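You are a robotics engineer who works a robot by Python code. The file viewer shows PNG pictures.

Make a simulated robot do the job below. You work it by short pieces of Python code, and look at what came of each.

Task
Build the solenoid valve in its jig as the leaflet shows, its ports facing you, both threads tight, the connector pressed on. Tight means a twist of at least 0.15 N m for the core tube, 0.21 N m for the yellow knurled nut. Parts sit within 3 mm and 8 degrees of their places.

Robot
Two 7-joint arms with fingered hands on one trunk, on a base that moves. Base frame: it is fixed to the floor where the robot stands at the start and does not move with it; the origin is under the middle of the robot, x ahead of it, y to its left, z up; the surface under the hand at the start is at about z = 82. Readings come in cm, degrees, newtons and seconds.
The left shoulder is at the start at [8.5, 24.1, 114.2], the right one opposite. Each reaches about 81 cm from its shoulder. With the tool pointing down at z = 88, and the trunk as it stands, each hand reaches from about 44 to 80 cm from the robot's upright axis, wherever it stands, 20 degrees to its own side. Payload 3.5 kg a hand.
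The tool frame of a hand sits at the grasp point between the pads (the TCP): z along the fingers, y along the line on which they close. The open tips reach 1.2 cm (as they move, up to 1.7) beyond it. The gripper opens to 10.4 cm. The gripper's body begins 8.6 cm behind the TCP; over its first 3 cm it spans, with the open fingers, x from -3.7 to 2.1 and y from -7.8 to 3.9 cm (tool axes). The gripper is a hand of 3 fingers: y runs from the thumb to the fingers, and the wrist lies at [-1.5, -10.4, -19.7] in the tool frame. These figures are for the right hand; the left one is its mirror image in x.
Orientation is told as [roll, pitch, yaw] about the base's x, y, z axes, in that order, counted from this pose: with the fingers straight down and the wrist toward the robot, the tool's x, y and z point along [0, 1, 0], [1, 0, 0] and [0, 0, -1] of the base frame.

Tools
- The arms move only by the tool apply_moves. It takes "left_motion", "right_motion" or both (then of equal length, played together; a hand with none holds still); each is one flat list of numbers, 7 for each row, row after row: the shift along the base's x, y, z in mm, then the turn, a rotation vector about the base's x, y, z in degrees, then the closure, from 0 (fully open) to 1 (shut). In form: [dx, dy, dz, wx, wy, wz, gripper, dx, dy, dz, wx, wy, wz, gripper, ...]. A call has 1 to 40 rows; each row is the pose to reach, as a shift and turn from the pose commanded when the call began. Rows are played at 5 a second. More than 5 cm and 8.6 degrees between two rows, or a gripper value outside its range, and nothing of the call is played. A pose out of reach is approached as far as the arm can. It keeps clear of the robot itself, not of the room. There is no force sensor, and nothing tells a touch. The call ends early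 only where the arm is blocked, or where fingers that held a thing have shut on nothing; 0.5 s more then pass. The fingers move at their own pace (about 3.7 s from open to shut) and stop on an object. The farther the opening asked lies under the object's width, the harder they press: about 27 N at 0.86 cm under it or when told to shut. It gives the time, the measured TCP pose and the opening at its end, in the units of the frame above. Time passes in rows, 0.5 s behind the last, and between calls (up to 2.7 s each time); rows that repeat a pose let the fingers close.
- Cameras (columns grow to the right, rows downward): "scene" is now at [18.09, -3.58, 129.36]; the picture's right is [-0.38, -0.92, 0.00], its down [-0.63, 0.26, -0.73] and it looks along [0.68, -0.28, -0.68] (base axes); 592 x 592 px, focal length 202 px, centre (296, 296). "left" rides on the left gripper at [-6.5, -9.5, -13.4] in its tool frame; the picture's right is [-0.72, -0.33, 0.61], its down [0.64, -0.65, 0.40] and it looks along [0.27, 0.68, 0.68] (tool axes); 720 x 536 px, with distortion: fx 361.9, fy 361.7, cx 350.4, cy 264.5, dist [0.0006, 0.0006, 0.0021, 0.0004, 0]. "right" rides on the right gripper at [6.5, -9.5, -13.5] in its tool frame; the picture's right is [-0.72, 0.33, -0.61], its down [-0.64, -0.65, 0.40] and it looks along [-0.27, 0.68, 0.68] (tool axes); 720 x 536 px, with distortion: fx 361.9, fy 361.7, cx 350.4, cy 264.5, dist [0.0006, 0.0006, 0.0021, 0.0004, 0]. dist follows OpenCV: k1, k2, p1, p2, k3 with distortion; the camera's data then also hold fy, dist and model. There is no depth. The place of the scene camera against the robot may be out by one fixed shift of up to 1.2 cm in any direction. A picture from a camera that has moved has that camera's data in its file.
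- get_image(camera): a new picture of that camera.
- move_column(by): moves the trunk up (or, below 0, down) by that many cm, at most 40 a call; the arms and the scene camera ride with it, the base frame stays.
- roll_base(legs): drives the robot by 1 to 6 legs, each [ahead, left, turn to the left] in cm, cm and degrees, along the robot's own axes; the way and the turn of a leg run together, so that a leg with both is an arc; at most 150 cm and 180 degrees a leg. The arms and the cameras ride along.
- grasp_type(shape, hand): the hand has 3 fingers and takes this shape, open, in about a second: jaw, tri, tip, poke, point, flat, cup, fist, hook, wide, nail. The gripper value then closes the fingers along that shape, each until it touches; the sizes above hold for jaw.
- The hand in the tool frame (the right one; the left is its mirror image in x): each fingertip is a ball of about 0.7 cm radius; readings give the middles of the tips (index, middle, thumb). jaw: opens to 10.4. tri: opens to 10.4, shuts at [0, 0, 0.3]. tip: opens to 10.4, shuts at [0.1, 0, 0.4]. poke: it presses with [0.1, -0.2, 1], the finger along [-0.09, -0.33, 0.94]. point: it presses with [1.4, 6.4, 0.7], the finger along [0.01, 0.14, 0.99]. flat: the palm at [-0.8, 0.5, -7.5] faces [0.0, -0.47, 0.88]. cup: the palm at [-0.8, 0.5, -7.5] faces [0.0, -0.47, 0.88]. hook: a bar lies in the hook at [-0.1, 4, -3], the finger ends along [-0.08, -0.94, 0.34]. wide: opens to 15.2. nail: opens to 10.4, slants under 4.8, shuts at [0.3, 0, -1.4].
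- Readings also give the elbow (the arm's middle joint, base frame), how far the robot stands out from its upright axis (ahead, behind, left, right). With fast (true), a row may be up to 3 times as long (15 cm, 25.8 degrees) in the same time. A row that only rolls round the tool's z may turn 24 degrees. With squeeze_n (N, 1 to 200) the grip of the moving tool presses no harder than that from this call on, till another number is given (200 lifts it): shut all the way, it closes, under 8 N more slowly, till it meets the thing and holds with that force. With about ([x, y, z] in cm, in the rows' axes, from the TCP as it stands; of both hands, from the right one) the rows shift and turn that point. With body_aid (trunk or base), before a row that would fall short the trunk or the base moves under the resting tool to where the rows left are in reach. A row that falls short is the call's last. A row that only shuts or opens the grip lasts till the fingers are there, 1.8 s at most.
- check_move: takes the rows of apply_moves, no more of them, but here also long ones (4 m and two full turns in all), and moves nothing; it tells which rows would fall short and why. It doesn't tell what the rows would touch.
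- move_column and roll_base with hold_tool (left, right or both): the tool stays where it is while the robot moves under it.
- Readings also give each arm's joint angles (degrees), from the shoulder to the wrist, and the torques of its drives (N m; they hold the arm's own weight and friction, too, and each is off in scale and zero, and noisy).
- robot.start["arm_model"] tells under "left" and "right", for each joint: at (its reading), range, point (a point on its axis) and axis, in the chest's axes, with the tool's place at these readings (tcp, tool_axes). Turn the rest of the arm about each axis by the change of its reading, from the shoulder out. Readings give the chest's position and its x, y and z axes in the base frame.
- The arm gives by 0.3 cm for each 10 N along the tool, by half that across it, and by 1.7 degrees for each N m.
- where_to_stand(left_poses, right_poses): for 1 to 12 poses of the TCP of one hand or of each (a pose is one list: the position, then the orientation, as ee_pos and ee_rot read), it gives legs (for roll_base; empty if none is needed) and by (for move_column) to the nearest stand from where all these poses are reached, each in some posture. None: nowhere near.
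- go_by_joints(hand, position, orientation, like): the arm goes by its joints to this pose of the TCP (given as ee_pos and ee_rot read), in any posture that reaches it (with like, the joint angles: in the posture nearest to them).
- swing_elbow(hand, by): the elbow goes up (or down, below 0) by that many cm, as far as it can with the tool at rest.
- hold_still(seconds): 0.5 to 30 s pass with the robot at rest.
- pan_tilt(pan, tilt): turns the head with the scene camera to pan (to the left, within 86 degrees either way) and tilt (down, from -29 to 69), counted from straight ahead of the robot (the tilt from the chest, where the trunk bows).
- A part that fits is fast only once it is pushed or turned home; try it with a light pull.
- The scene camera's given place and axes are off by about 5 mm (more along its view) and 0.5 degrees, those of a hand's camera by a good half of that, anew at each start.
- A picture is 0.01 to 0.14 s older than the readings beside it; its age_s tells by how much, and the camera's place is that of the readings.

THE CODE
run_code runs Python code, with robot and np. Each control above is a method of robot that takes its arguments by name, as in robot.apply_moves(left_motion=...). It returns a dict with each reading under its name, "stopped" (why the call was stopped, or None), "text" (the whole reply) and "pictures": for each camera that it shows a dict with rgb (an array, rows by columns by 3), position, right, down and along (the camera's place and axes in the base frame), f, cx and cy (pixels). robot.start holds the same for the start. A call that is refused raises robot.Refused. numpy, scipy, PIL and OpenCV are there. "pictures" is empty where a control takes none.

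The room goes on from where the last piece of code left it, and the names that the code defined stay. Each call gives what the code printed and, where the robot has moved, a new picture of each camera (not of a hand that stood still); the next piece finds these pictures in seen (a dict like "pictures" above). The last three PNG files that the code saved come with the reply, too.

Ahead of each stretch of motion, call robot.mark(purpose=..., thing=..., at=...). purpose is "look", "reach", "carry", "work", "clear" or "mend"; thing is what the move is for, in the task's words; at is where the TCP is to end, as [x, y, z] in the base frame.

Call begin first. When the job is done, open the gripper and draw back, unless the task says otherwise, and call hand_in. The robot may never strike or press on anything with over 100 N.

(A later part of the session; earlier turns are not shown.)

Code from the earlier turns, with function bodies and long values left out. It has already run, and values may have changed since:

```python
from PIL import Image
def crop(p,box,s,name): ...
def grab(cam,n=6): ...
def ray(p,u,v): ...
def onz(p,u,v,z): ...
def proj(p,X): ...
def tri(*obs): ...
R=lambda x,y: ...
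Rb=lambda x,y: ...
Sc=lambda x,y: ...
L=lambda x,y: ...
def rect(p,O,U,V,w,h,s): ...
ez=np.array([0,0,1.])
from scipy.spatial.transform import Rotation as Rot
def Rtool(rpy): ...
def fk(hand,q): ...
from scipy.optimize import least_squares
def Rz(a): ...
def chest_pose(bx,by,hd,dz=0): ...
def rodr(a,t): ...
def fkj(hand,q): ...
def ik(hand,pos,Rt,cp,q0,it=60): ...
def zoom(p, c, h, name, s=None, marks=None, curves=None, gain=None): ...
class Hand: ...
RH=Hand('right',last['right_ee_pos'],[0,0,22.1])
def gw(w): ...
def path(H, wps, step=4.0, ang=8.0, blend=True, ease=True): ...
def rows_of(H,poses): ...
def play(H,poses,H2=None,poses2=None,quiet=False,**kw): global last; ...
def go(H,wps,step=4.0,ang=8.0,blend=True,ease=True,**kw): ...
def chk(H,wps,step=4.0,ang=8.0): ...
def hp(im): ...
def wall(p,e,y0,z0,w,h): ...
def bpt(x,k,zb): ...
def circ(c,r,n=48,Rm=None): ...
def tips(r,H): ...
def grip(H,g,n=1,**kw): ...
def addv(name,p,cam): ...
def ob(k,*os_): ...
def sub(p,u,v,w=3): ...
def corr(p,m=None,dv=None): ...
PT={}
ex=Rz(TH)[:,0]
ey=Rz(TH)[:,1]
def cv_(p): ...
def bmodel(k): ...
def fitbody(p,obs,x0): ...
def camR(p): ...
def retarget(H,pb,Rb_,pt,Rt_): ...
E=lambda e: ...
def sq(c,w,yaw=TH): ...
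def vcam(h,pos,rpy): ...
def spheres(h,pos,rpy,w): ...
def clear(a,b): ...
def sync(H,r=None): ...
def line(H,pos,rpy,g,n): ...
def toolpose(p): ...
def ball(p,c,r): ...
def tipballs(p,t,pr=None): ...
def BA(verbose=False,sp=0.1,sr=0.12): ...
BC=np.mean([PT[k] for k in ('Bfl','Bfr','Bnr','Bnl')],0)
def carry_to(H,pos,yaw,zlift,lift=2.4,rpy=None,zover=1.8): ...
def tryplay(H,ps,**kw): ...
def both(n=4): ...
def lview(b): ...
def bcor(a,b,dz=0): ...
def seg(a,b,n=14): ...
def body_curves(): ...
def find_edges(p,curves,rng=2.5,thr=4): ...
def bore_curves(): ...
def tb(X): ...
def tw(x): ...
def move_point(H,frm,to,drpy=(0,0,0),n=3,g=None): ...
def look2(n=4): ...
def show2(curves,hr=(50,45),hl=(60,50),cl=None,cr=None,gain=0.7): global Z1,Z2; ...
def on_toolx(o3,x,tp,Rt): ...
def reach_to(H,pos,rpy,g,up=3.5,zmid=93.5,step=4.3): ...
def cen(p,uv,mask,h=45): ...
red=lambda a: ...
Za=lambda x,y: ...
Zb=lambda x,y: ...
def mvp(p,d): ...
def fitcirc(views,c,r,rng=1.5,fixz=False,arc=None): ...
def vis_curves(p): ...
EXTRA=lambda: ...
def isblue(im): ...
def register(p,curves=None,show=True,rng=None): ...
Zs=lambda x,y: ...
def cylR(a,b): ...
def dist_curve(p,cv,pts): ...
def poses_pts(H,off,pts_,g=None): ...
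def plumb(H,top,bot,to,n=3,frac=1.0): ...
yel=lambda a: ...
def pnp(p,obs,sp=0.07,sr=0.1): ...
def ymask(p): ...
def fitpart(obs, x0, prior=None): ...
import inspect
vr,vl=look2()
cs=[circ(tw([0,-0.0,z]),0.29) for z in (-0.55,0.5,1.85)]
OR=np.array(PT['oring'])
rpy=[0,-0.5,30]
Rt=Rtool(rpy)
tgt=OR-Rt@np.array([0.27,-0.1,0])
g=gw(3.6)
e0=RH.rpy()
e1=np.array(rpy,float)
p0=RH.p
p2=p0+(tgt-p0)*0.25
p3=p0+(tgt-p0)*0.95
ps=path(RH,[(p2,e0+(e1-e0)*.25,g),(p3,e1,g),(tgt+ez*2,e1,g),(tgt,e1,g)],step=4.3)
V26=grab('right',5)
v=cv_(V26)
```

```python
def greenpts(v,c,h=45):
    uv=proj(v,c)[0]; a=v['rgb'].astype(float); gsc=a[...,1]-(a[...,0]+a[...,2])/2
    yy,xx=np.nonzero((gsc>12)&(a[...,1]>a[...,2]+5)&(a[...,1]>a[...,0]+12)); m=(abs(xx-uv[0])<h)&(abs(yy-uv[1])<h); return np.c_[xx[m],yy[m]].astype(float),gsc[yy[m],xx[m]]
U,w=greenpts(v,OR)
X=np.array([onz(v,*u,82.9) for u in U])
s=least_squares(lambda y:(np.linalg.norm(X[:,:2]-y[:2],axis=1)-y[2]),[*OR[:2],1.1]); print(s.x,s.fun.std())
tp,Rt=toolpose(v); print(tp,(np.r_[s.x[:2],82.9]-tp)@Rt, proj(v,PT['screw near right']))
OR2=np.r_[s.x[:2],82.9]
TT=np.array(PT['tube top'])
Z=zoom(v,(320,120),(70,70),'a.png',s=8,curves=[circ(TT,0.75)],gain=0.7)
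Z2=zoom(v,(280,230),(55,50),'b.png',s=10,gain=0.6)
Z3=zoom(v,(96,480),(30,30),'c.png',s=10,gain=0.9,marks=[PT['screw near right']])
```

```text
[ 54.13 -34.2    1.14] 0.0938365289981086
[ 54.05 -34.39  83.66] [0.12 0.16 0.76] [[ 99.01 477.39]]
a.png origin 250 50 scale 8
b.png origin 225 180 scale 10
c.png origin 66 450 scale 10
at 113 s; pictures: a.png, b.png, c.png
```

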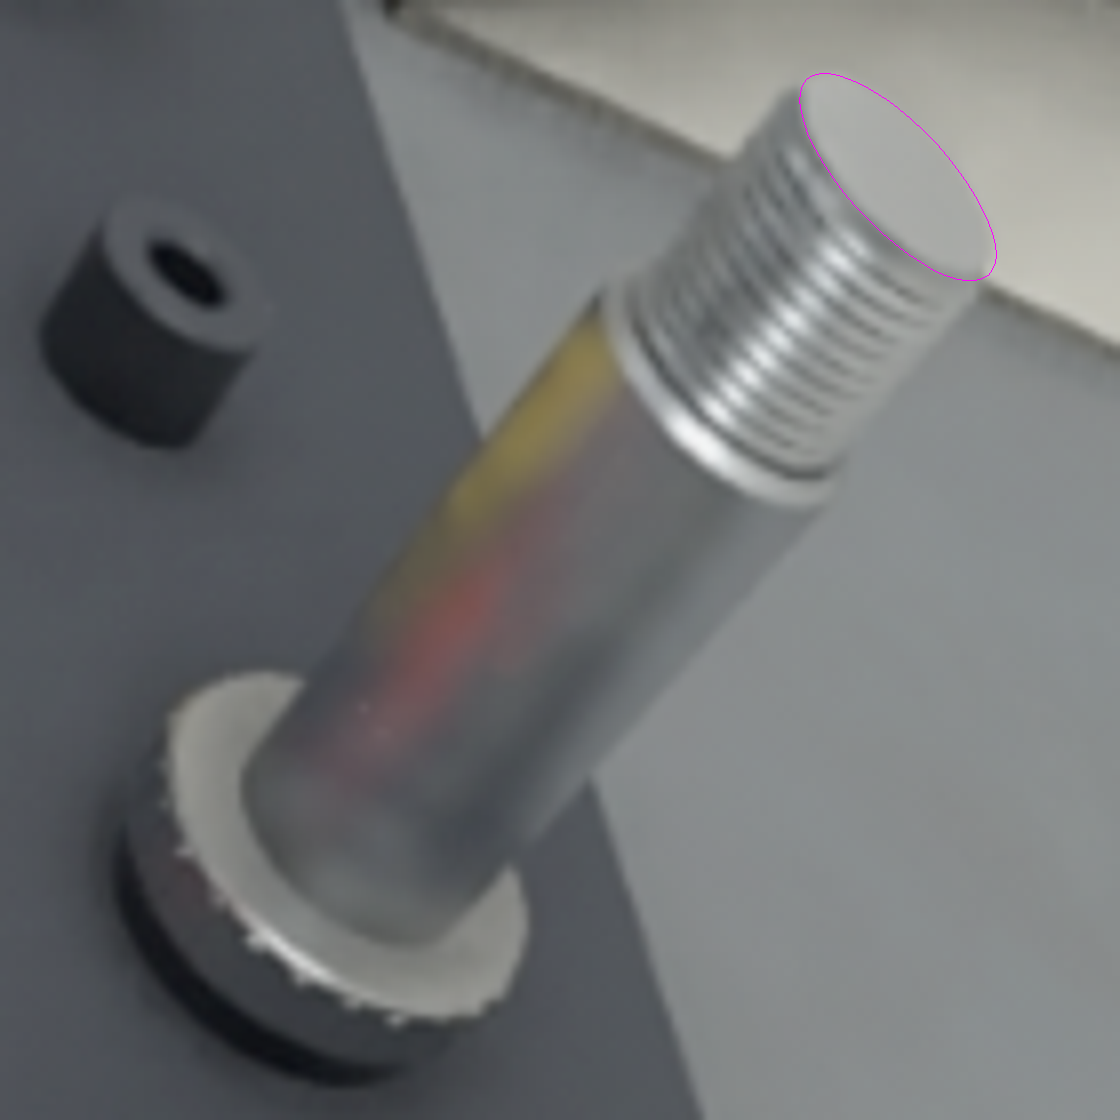

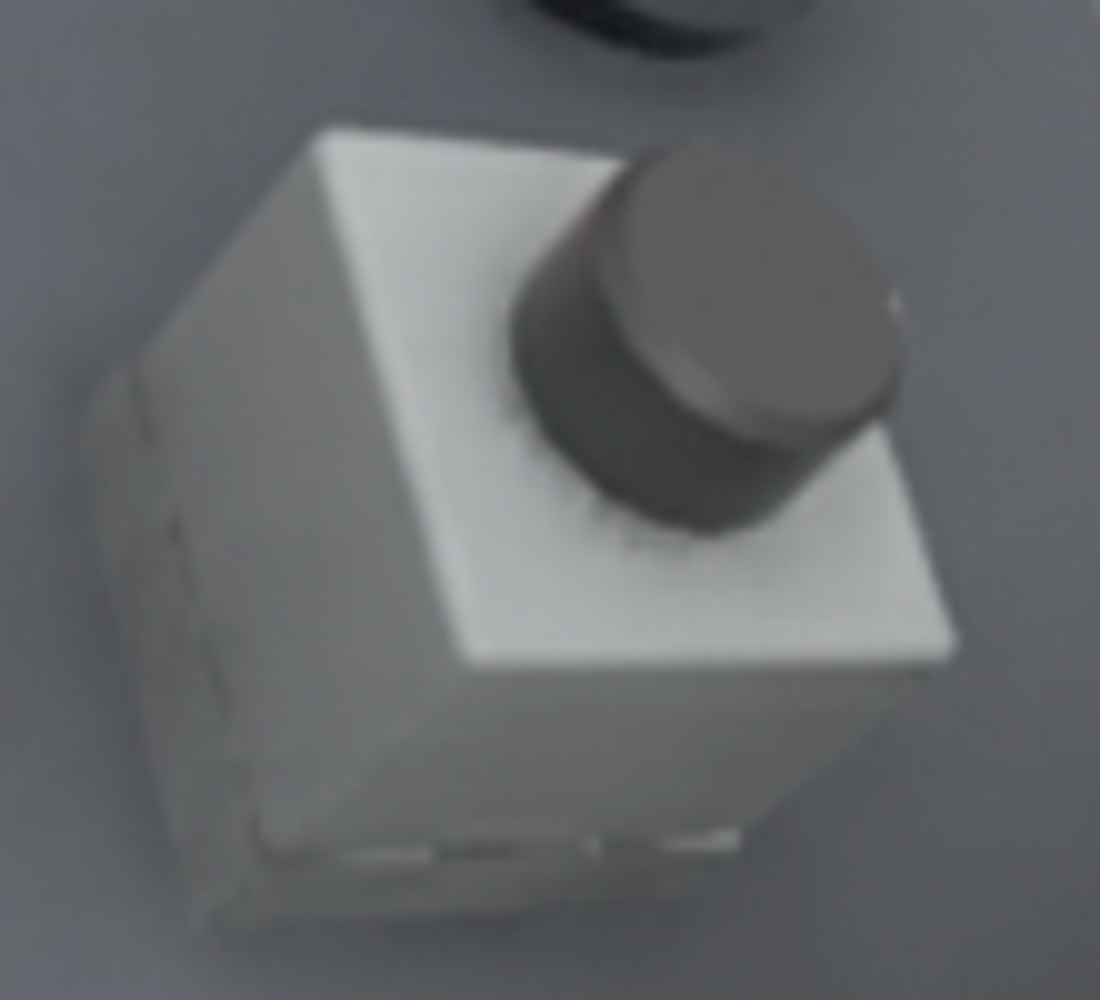

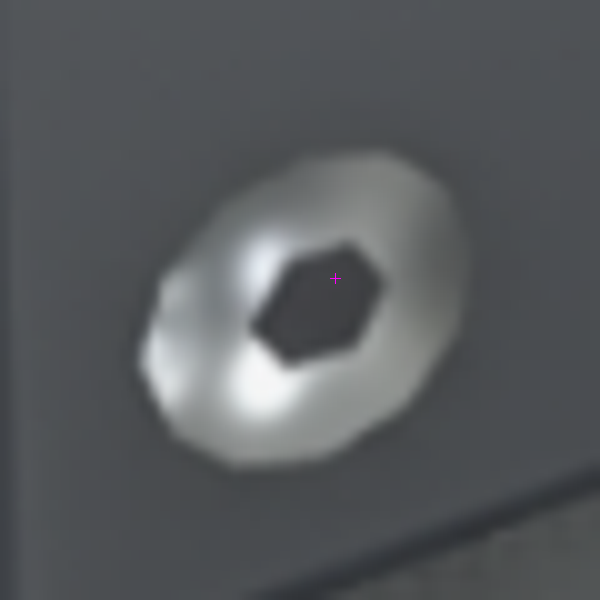

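```python
t=RH.p+Rt@np.array([-0.08,0.15,0]); t[2]=82.1
play(RH,line(RH,t,None,None,3))
robot.mark(purpose='reach',thing='green O-ring',at=list(t))
grip(RH,1.0,1,squeeze_n=4)
robot.mark(purpose='carry',thing='green O-ring',at=[61.2,3.27,95.0])
play(RH,line(RH,RH.p+ez*2.4,None,None,3))
V27=grab('right',5); addv('V27',V27,'right'); v=cv_(V27); tp,Rt=toolpose(v)
c=tp+Rt@np.array([0.22,-0.05,-0.72])
Z=zoom(v,c,(70,60),'a.png',s=8,curves=[circ(c,1.14)],gain=0.7)
```

```text
right t 114.3 cmd [ 54.57 -34.3   82.1   -0.    -0.5   30.     0.65] 
   meas [54.59, -34.35, 82.2] [0.2, -0.7, 29.9] w 3.65 
   tips [[0.17, 2.56, -1.41], [-0.93, -0.37, -4.7], [0.22, -2.64, -1.51]] 
   q [-5.3, 67.0, -64.4, 89.2, -59.7, -22.0, 129.7] tq [1.32, 8.58, 2.17, 0.15, -0.25, -0.35, 0.04] elbow [40.09, -50.78, 127.11]
right t 115.8 cmd [ 54.57 -34.3   82.1   -0.    -0.5   30.     1.  ] 
   meas [54.46, -34.29, 82.18] [0.2, -0.6, 29.9] w 1.76 
   tips [[0.28, 1.63, -1.33], [-0.96, -0.32, -5.06], [0.2, -1.89, -1.41]] 
   q [-5.4, 67.1, -64.5, 89.4, -59.4, -22.0, 129.5] tq [2.12, 8.97, 2.07, 0.62, -0.14, -0.31, -0.03] elbow [40.12, -50.94, 127.43]
right t 116.8 cmd [ 54.57 -34.3   84.5   -0.    -0.5   30.     1.  ] 
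   meas [54.49, -34.33, 84.64] [0.1, -0.7, 29.9] w 1.8 
   tips [[0.28, 1.63, -1.33], [-0.89, -0.19, -5.37], [0.36, -1.92, -1.43]] 
   q [-5.5, 71.5, -65.0, 95.6, -54.2, -23.9, 125.7] tq [1.62, 9.17, 2.36, 0.52, -0.31, -0.18, 0.06] elbow [40.65, -51.65, 129.36]
a.png origin 270 274 scale 8
at 117 s; pictures: scene, right, a.png
```

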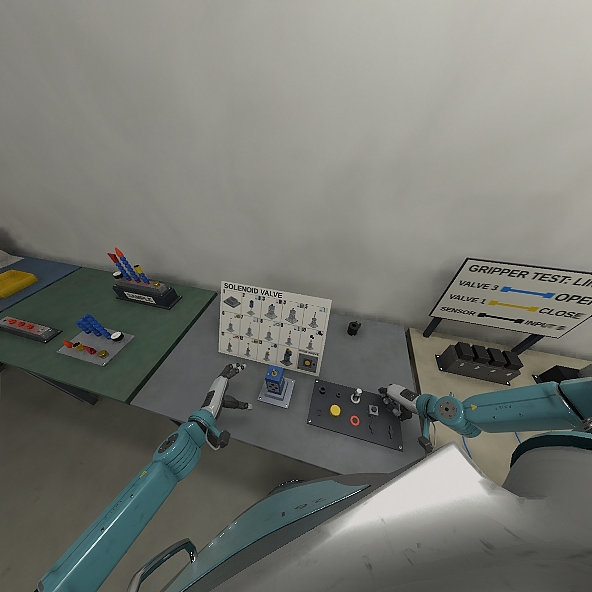

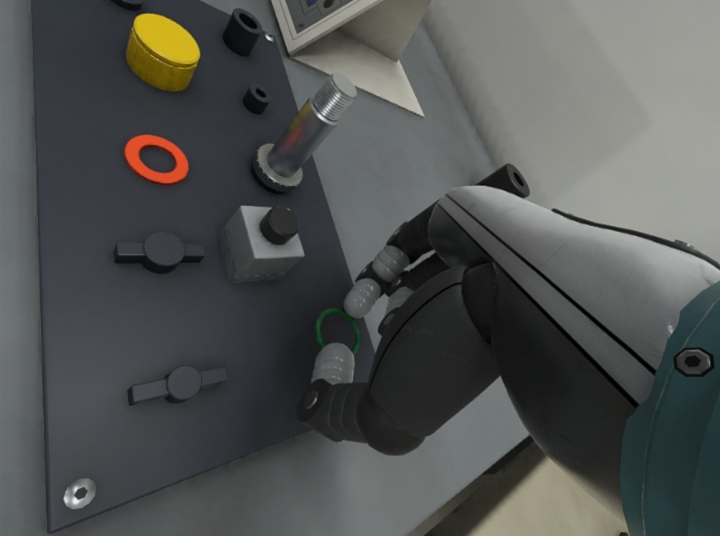

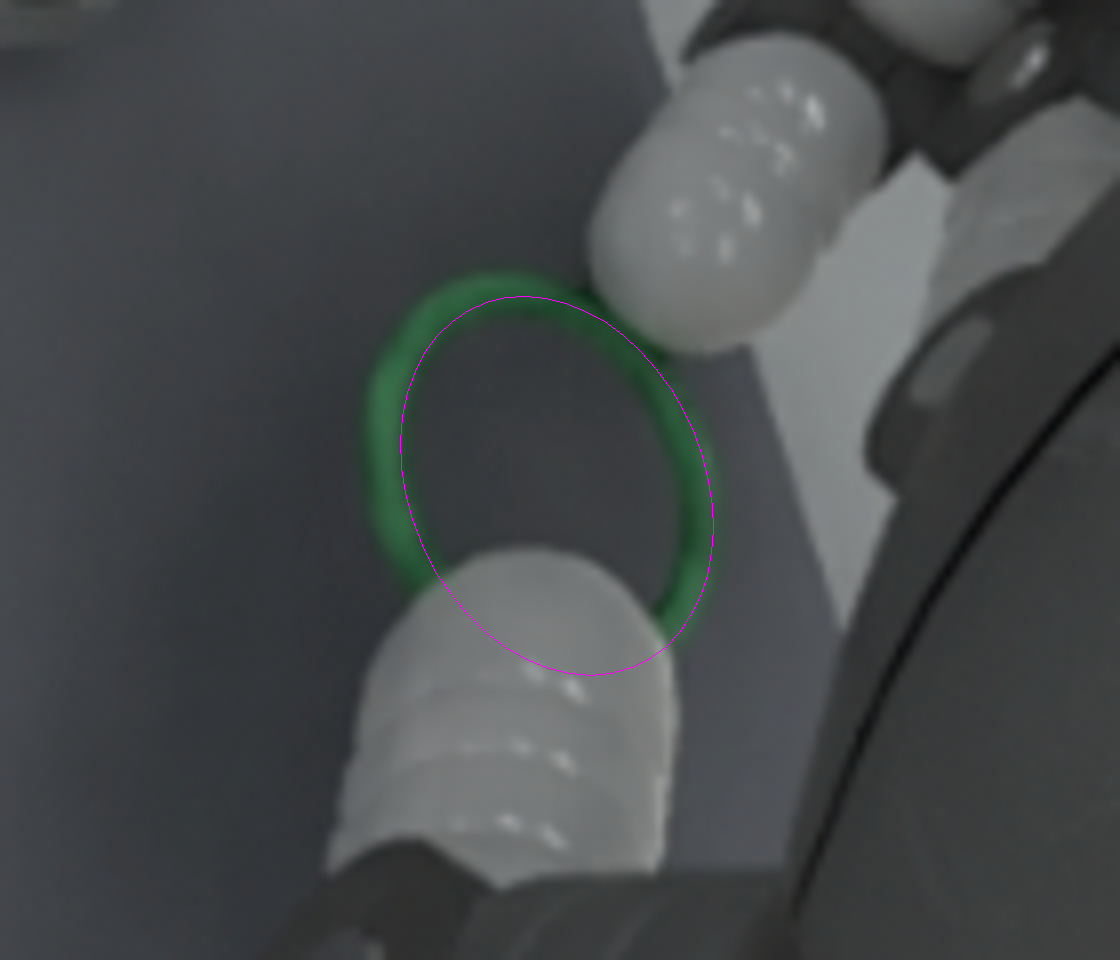

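```python
tgt=np.array([61.22,3.24,96.3]); e1=np.array([0,-0.5,60.]); e0=RH.rpy(); p0=RH.p
p1=p0+(tgt-p0)*0.04; p1[2]=92.5
p2=p0+(tgt-p0)*0.75; p2[2]=99.2
ps=path(RH,[(p1,e0+(e1-e0)*.1,None),(p2,e0+(e1-e0)*.85,None),(tgt+ez*2.8,e1,None),(tgt+ez*1.3,e1,None)],step=4.2)
a=ps[-1].copy(); 
for dz in (0.65,1.3): b=a.copy(); b[2]-=dz; ps.append(b)
for q in ps: print(q.round(1), round(np.linalg.norm(q[:2]-PT['tube top'][:2]),1))
tryplay(RH,ps)
vr,vl=look2()
def fitring(views,c):
    P=[(v,)+greenpts(v,c,40) for v in views]
    def f(y):
        Rm=Rot.from_rotvec([y[3],y[4],0],degrees=True).as_matrix(); cv=circ(y[:3],1.14,400,Rm); res=[]
        for v,U,w in P:
            q=proj(v,cv); res.append(np.linalg.norm(U[:,None]-q[None],axis=2).min(1))
        return np.concatenate(res)
    s=least_squares(f,np.r_[c,0,0],loss='soft_l1',f_scale=3,diff_step=None,x_scale=[1,1,1,30,30]); y=s.x
    return y,circ(y[:3],1.14,60,Rot.from_rotvec([y[3],y[4],0],degrees=True).as_matrix()),[len(p[1]) for p in P]
y,cv,n=fitring([vr,vl],tw([0,0,1.6])); print(tb(y[:3]),y[3:],n)
show2([cv],hr=(55,50),hl=(60,50))
```

```text
[ 54.6 -33.9  86.7  -0.   -0.5  30.8   1. ] 10.5
[ 54.8 -33.   90.5  -0.   -0.5  32.4   1. ] 9.6
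[ 55.2 -30.7  92.9  -0.   -0.5  34.8   1. ] 7.2
[ 55.9 -26.9  94.   -0.   -0.5  38.    1. ] 3.5
[ 56.6 -23.1  94.9  -0.   -0.5  41.2   1. ] 1.2
[ 57.2 -19.2  95.9  -0.   -0.5  44.4   1. ] 4.6
[ 57.9 -15.4  96.9  -0.   -0.5  47.7   1. ] 8.4
[ 58.6 -11.6  97.8  -0.   -0.5  50.9   1. ] 12.3
[59.3 -7.7 98.7 -0.  -0.5 54.1  1. ] 16.2
[60.  -3.8 99.2 -0.  -0.5 56.6  1. ] 20.2
[60.7  0.2 99.1 -0.  -0.5 58.5  1. ] 24.2
[61.2  2.9 98.6 -0.  -0.5 59.8  1. ] 27.0
[61.2  3.2 97.6  0.  -0.5 60.   1. ] 27.3
[61.2  3.2 97.   0.  -0.5 60.   1. ] 27.3
[61.2  3.2 96.3  0.  -0.5 60.   1. ] 27.3
right t 120.3 cmd [61.22  3.24 96.3   0.   -0.5  60.    1.  ] 
   meas [61.12, 3.12, 96.44] [0.1, -0.7, 59.7] w 1.8 
   tips [[0.28, 1.63, -1.33], [-0.89, -0.19, -5.37], [0.36, -1.92, -1.43]] 
   q [45.0, 36.7, -79.7, 100.5, 28.3, -46.6, 37.2] tq [9.84, 1.39, 4.73, 2.06, -0.33, 0.62, -0.02] elbow [52.91, -33.64, 122.9]
reg right 57 [-0.05  0.03 -0.1   0.03  0.06 -0.02] med px 0.17
reg left 65 [ 0.01  0.01  0.06 -0.01  0.02  0.01] med px 0.18
[-0.09  0.12  1.68] [-0.63 -1.31] [466, 395]
a.png origin 283 283 scale 10
b.png origin 460 182 scale 10
at 120 s; pictures: scene, right, a.png, b.png
```

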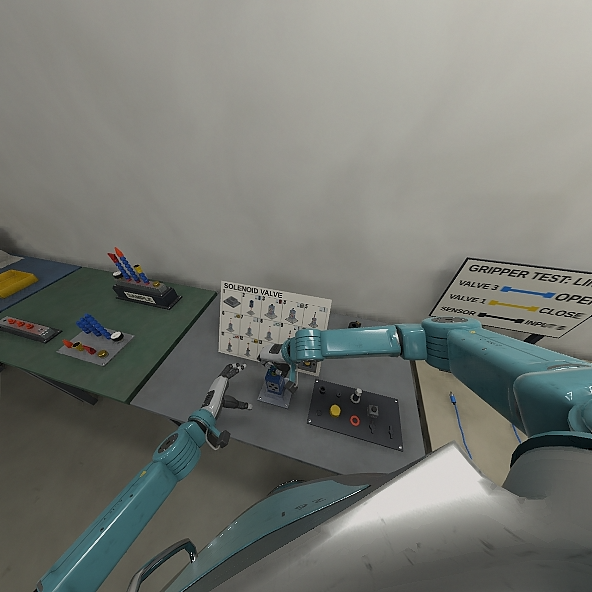

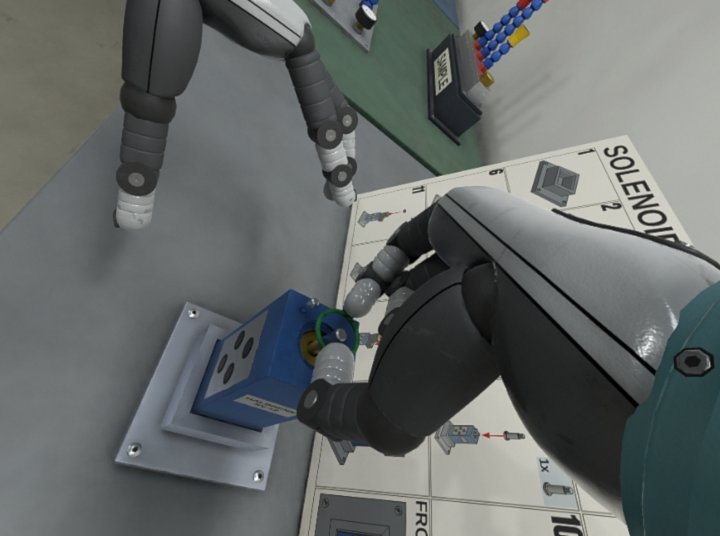

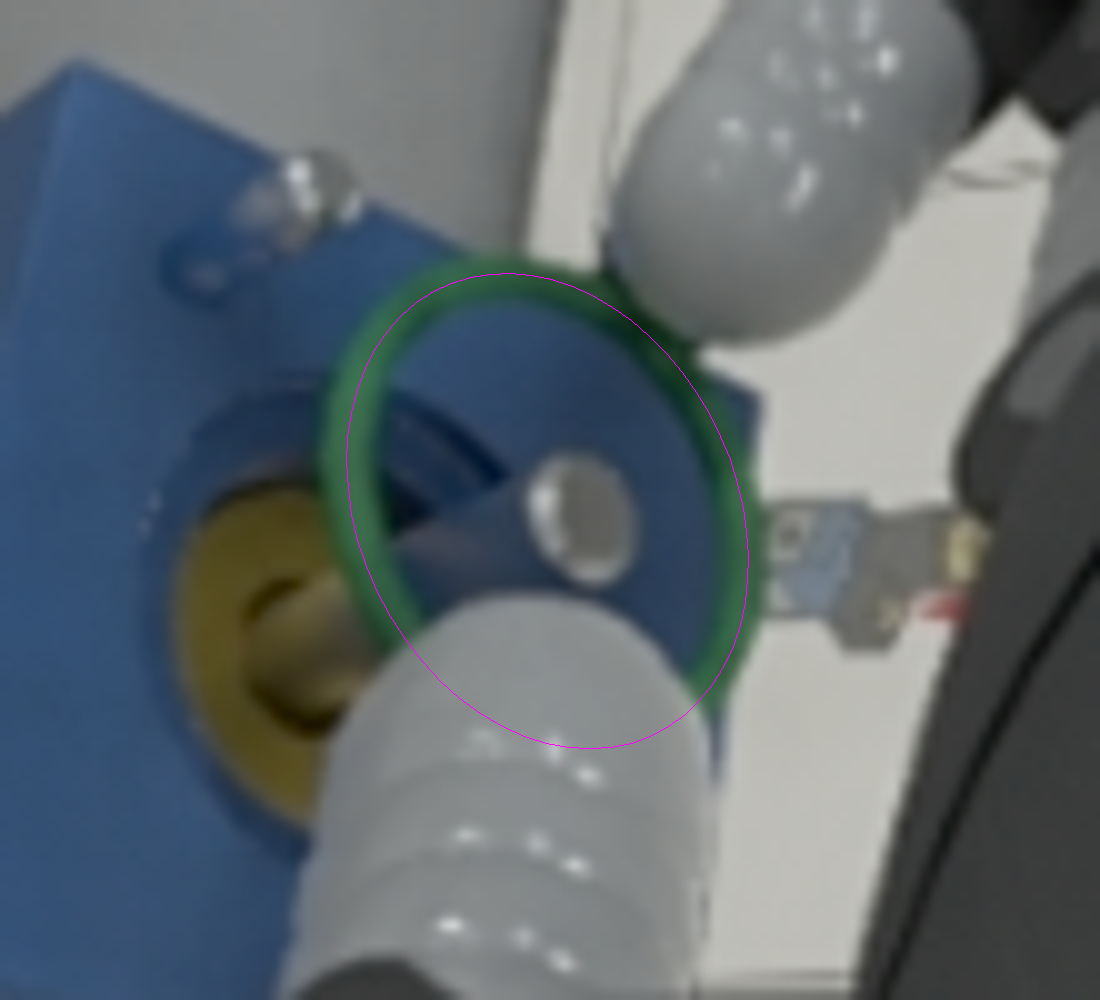

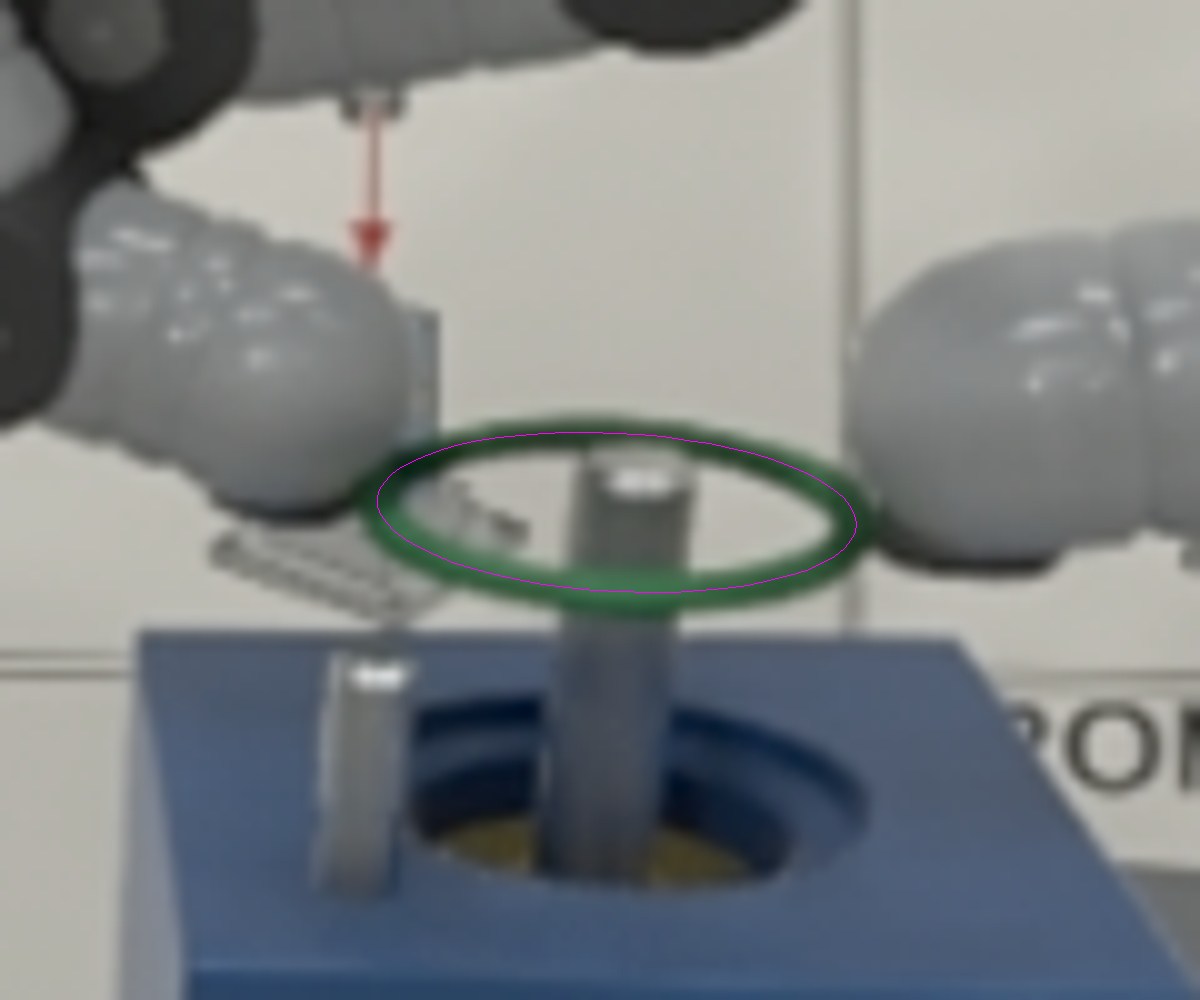

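```python
t=RH.p+ex*0.09-ey*0.10; t[2]=94.93
play(RH,line(RH,t,None,None,3))
vr,vl=look2()
y,cv,n=fitring([vr,vl],tw([0,0,0.3])); print(tb(y[:3]),y[3:],n)
show2([cv,circ(BC,1.32)],hr=(55,50),hl=(60,50))
```

```text
right t 121.2 cmd [61.28  3.12 94.93 -0.   -0.5  60.    1.  ] 
   meas [61.27, 3.02, 95.13] [0.0, -0.7, 59.7] w 1.8 
   tips [[0.28, 1.63, -1.33], [-0.89, -0.19, -5.37], [0.36, -1.92, -1.43]] 
   q [43.8, 36.2, -79.9, 98.4, 27.4, -44.7, 36.9] tq [9.61, 0.77, 4.51, 2.06, -0.34, 0.54, 0.05] elbow [52.65, -33.54, 122.65]
reg right 61 [-0.04  0.1  -0.01  0.04  0.02 -0.01] med px 0.17
reg left 58 [ 0.    0.01  0.05 -0.01 -0.01  0.01] med px 0.16
[ 0.04 -0.05  0.34] [-0.48 -0.89] [402, 317]
a.png origin 283 283 scale 10
b.png origin 461 205 scale 10
at 121 s; pictures: scene, right, a.png, b.png
```

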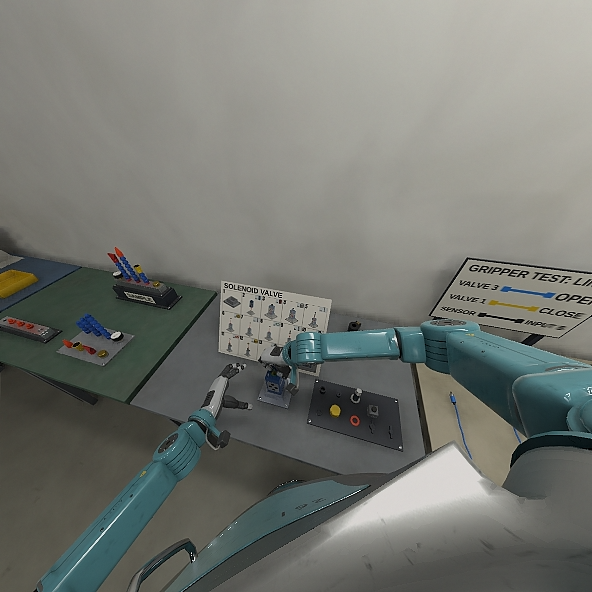

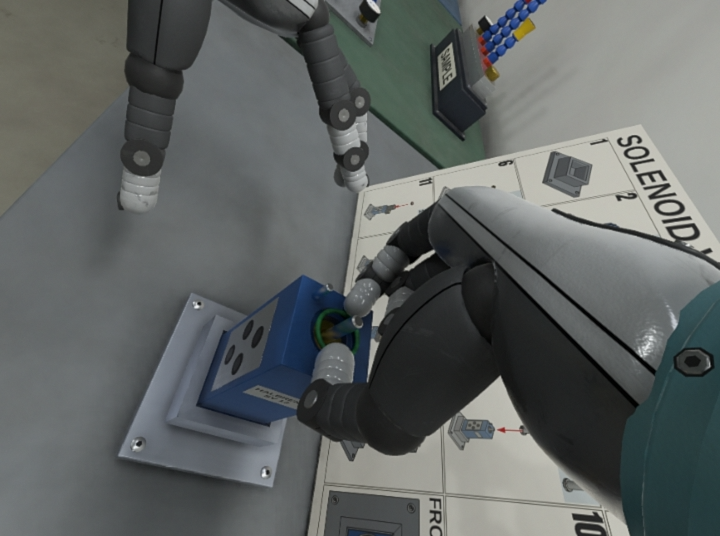

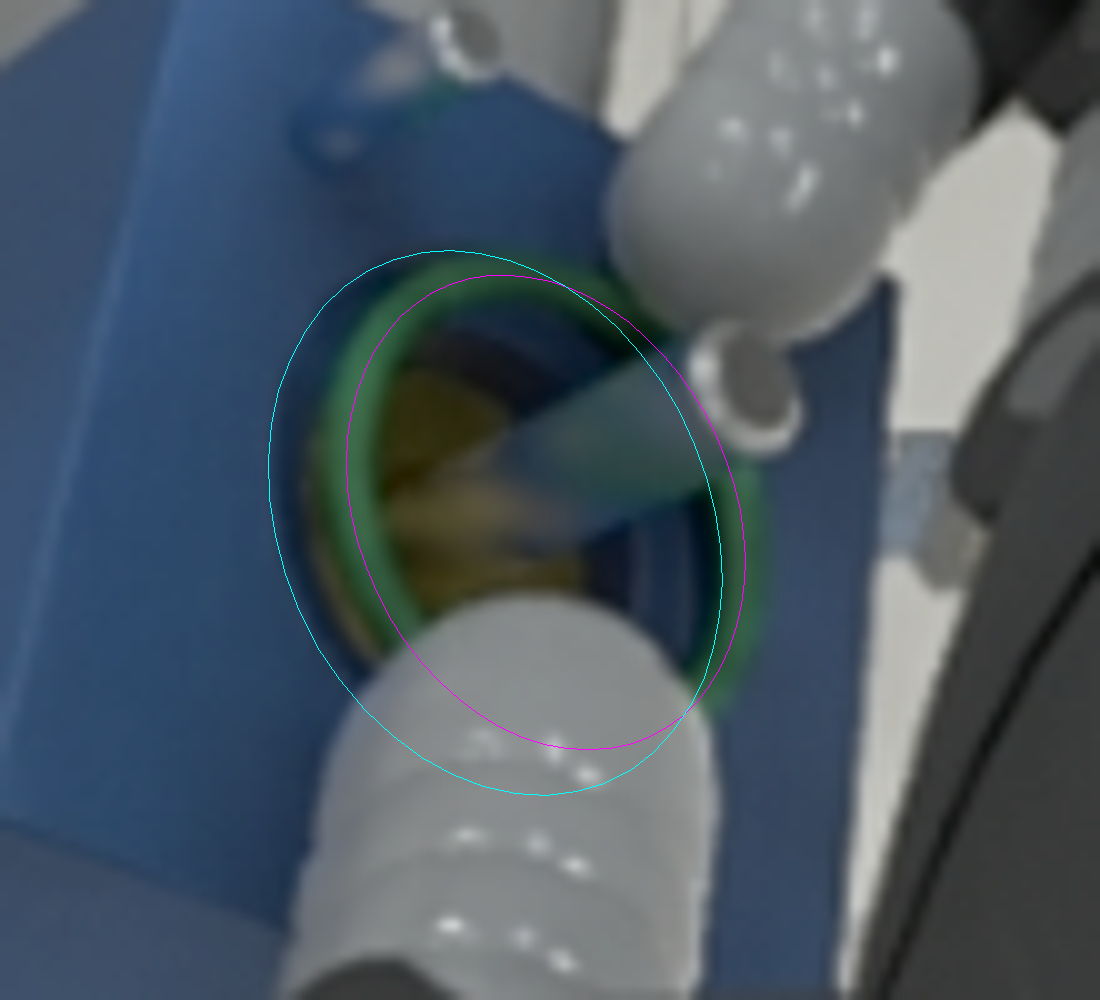

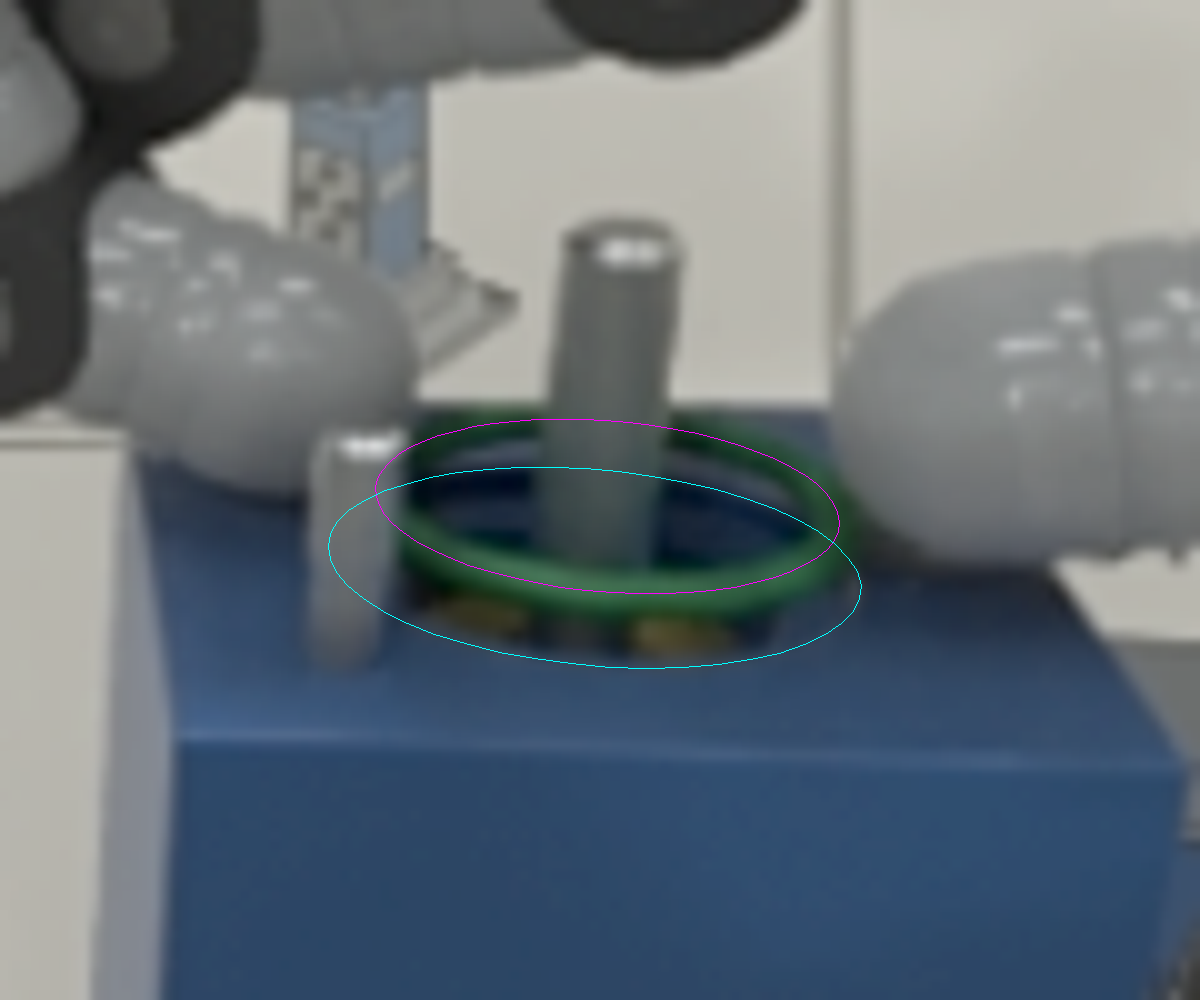

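```python
t=RH.p-ex*0.03+ey*0.08; t[2]=94.78
play(RH,line(RH,t,None,None,1),quiet=True)
vr,vl=look2(3)
y,cv,n=fitring([vr,vl],tw([0,0,0.3])); print(tb(y[:3]),y[3:],n)
if np.linalg.norm(tb(y[:3])[:2]-[0,0.02])<0.09:
    robot.mark(purpose='clear',thing='green O-ring',at=list(RH.p+ez*3.5))
    grip(RH,gw(3.0),1,quiet=True)
    play(RH,line(RH,RH.p+ez*3.5,None,None,3))
    vr,vl=look2()
    y,cv,n=fitring([vr,vl],tw([0,0,0.0])); print(tb(y[:3]),y[3:],n)
show2([circ(BC,1.32)[:2],circ(BC,1.32)[23:25]],hr=(55,50),hl=(60,50),cl=BC,cr=BC)
```

```text
reg right 61 [-0.01  0.1  -0.11  0.02  0.04 -0.  ] med px 0.18
reg left 61 [ 0.01  0.01  0.06 -0.02 -0.01  0.01] med px 0.16
[0.01 0.1  0.18] [-0.27 -0.64] [361, 282]
right t 124.4 cmd [61.27  3.21 98.28 -0.   -0.5  60.    0.71] 
   meas [61.35, 3.11, 98.47] [0.0, -0.7, 59.7] w 3.12 
   tips [[0.24, 2.22, -1.42], [-0.94, -0.43, -4.69], [0.08, -2.32, -1.48]] 
   q [46.3, 37.9, -78.6, 103.7, 30.3, -49.3, 36.8] tq [10.78, 0.6, 4.86, 1.7, -0.19, 0.54, -0.03] elbow [53.82, -33.89, 123.9]
reg right 67 [ 0.   -0.14 -0.01 -0.04  0.02 -0.01] med px 0.11
reg left 72 [ 0.01  0.01  0.05 -0.02  0.02  0.02] med px 0.12
[ 0.01  0.01 -0.02] [1.17 2.13] [481, 213]
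a.png origin 240 303 scale 10
b.png origin 459 211 scale 10
at 124 s; pictures: scene, right, a.png, b.png
```

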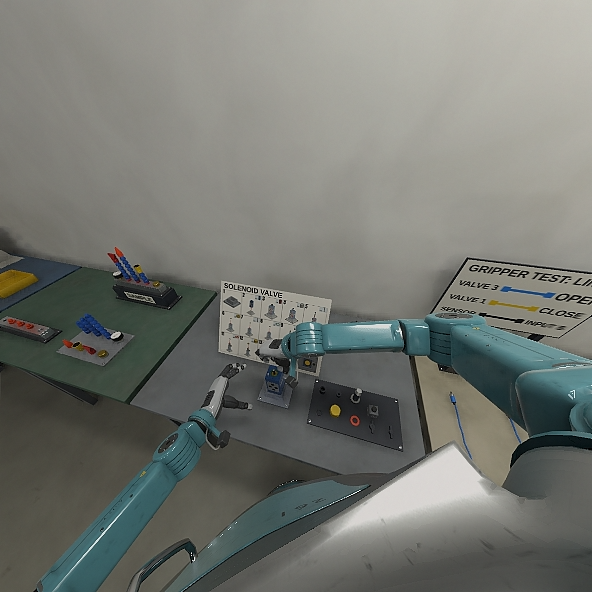

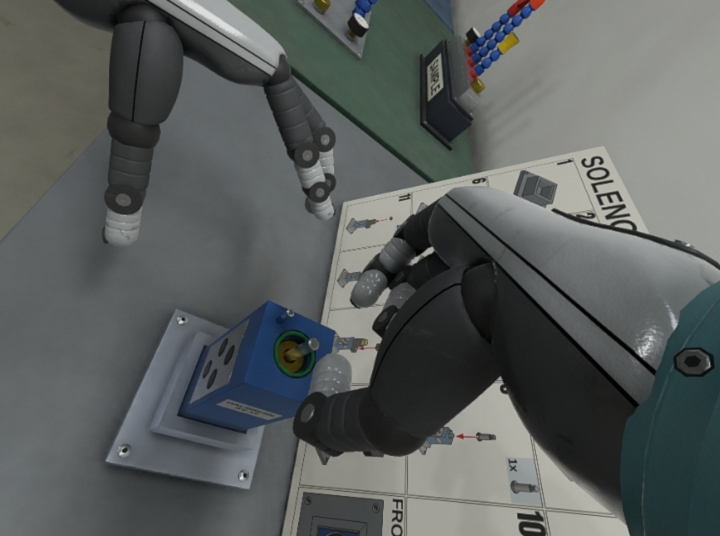

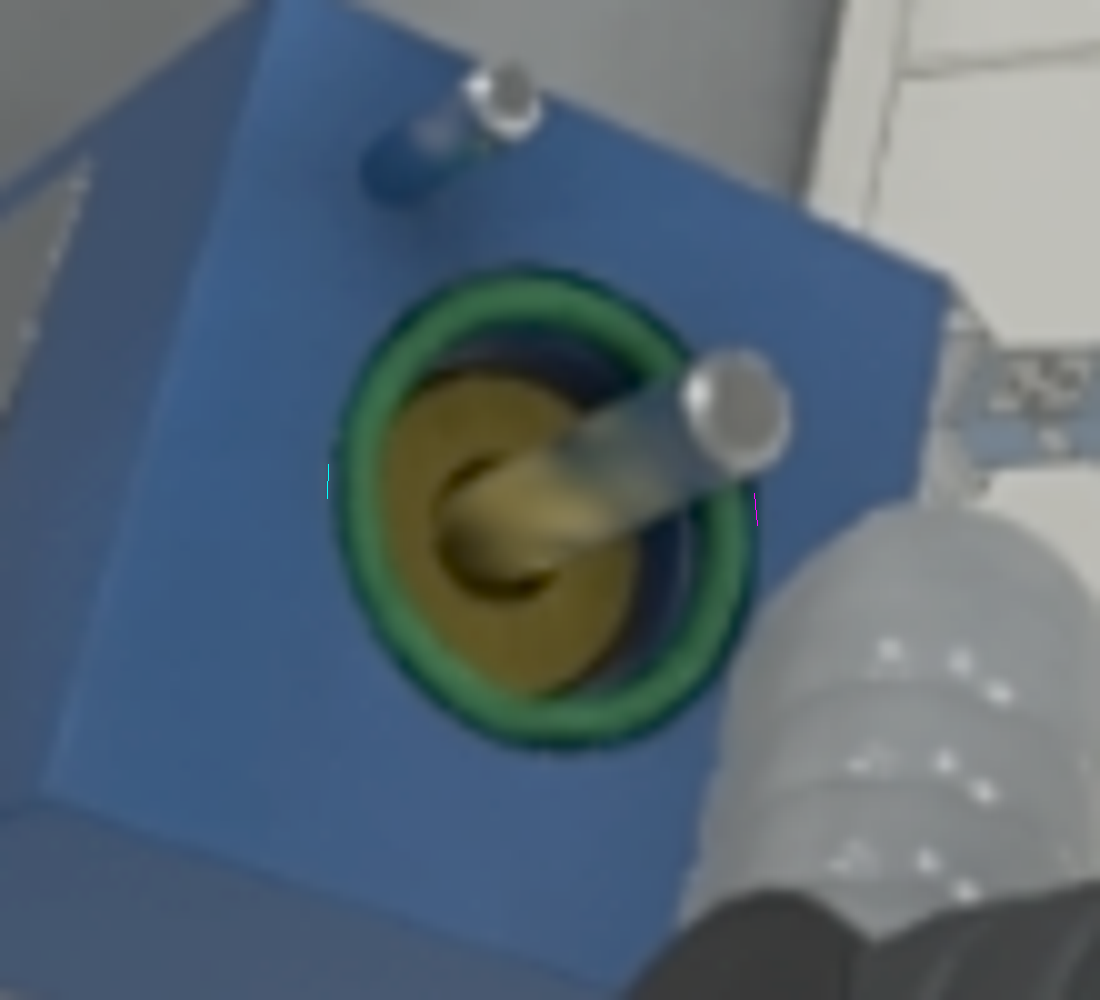

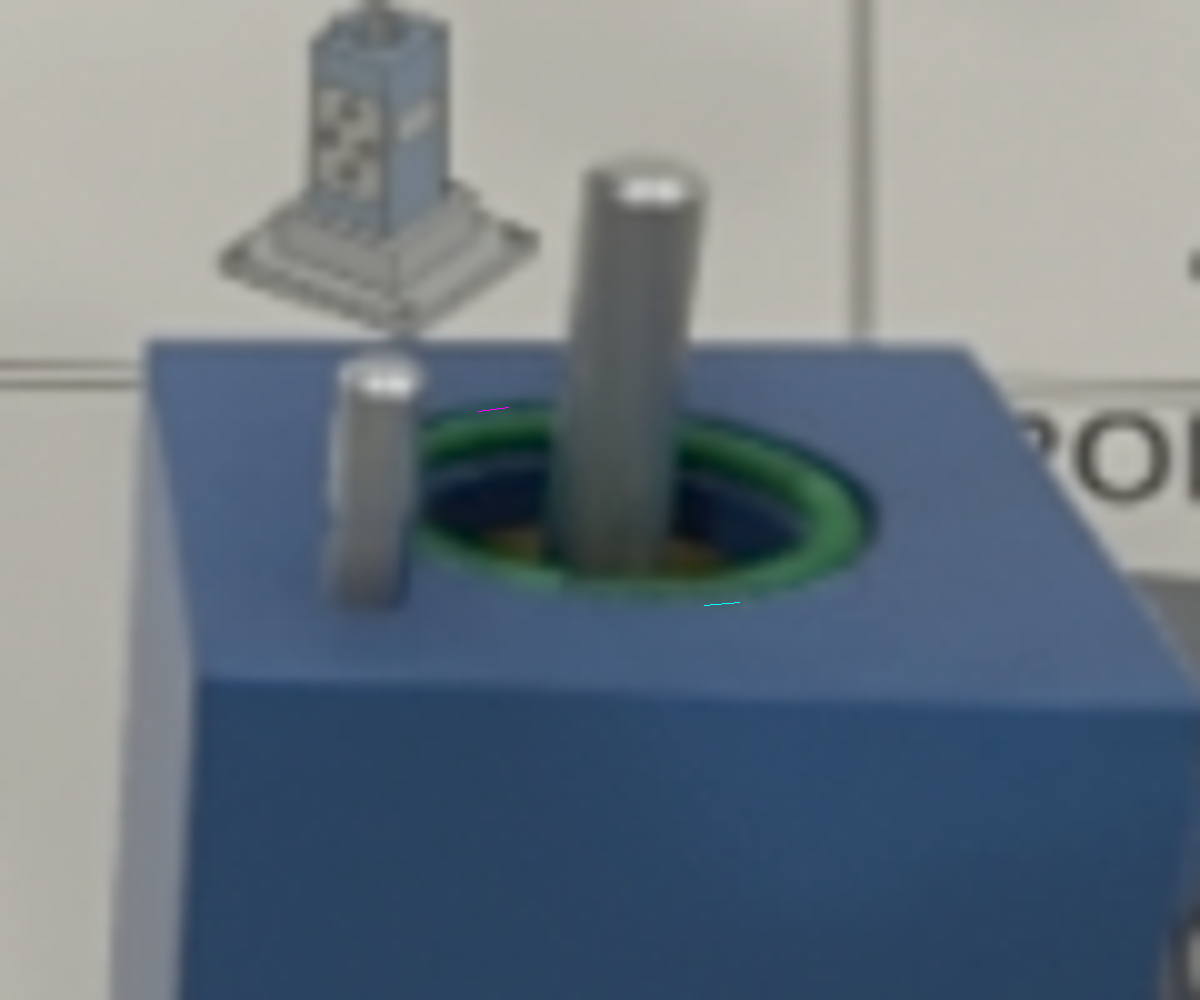

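```python
EXTRA=[] if not callable(EXTRA) else (lambda *a,**k: [])
TT=np.array(PT['tube top'])
def tubecurves(T): return [circ(T,0.75),circ(T-ez*1.45,0.88),circ(T-ez*6.0,1.35),circ(T-ez*6.7,1.35)]
ims=[]
for k in ['V10','V14','V17','V19','V23','V26','V27','V25']:
    v=cv_(globals()[k]); uv=proj(v,TT-ez*3.7)[0]
    zoom(v,uv,(80,80),'t.png',s=3,gain=0.7)
    ims.append(Image.open('t.png').copy())
W=Image.new('RGB',(480*4,960))
for i,im in enumerate(ims): W.paste(im,(480*(i%4),480*(i//4)))
W.save('a.png')
zoom(vl,(535,165),(30,22),'b.png',s=14)
```

```text
t.png origin 122 124 scale 3
t.png origin 168 40 scale 3
t.png origin 137 575 scale 3
t.png origin 177 673 scale 3
t.png origin 305 379 scale 3
t.png origin 239 45 scale 3
t.png origin 223 56 scale 3
t.png origin 333 371 scale 3
b.png origin 505 143 scale 14
at 124 s; pictures: t.png, a.png, b.png
```

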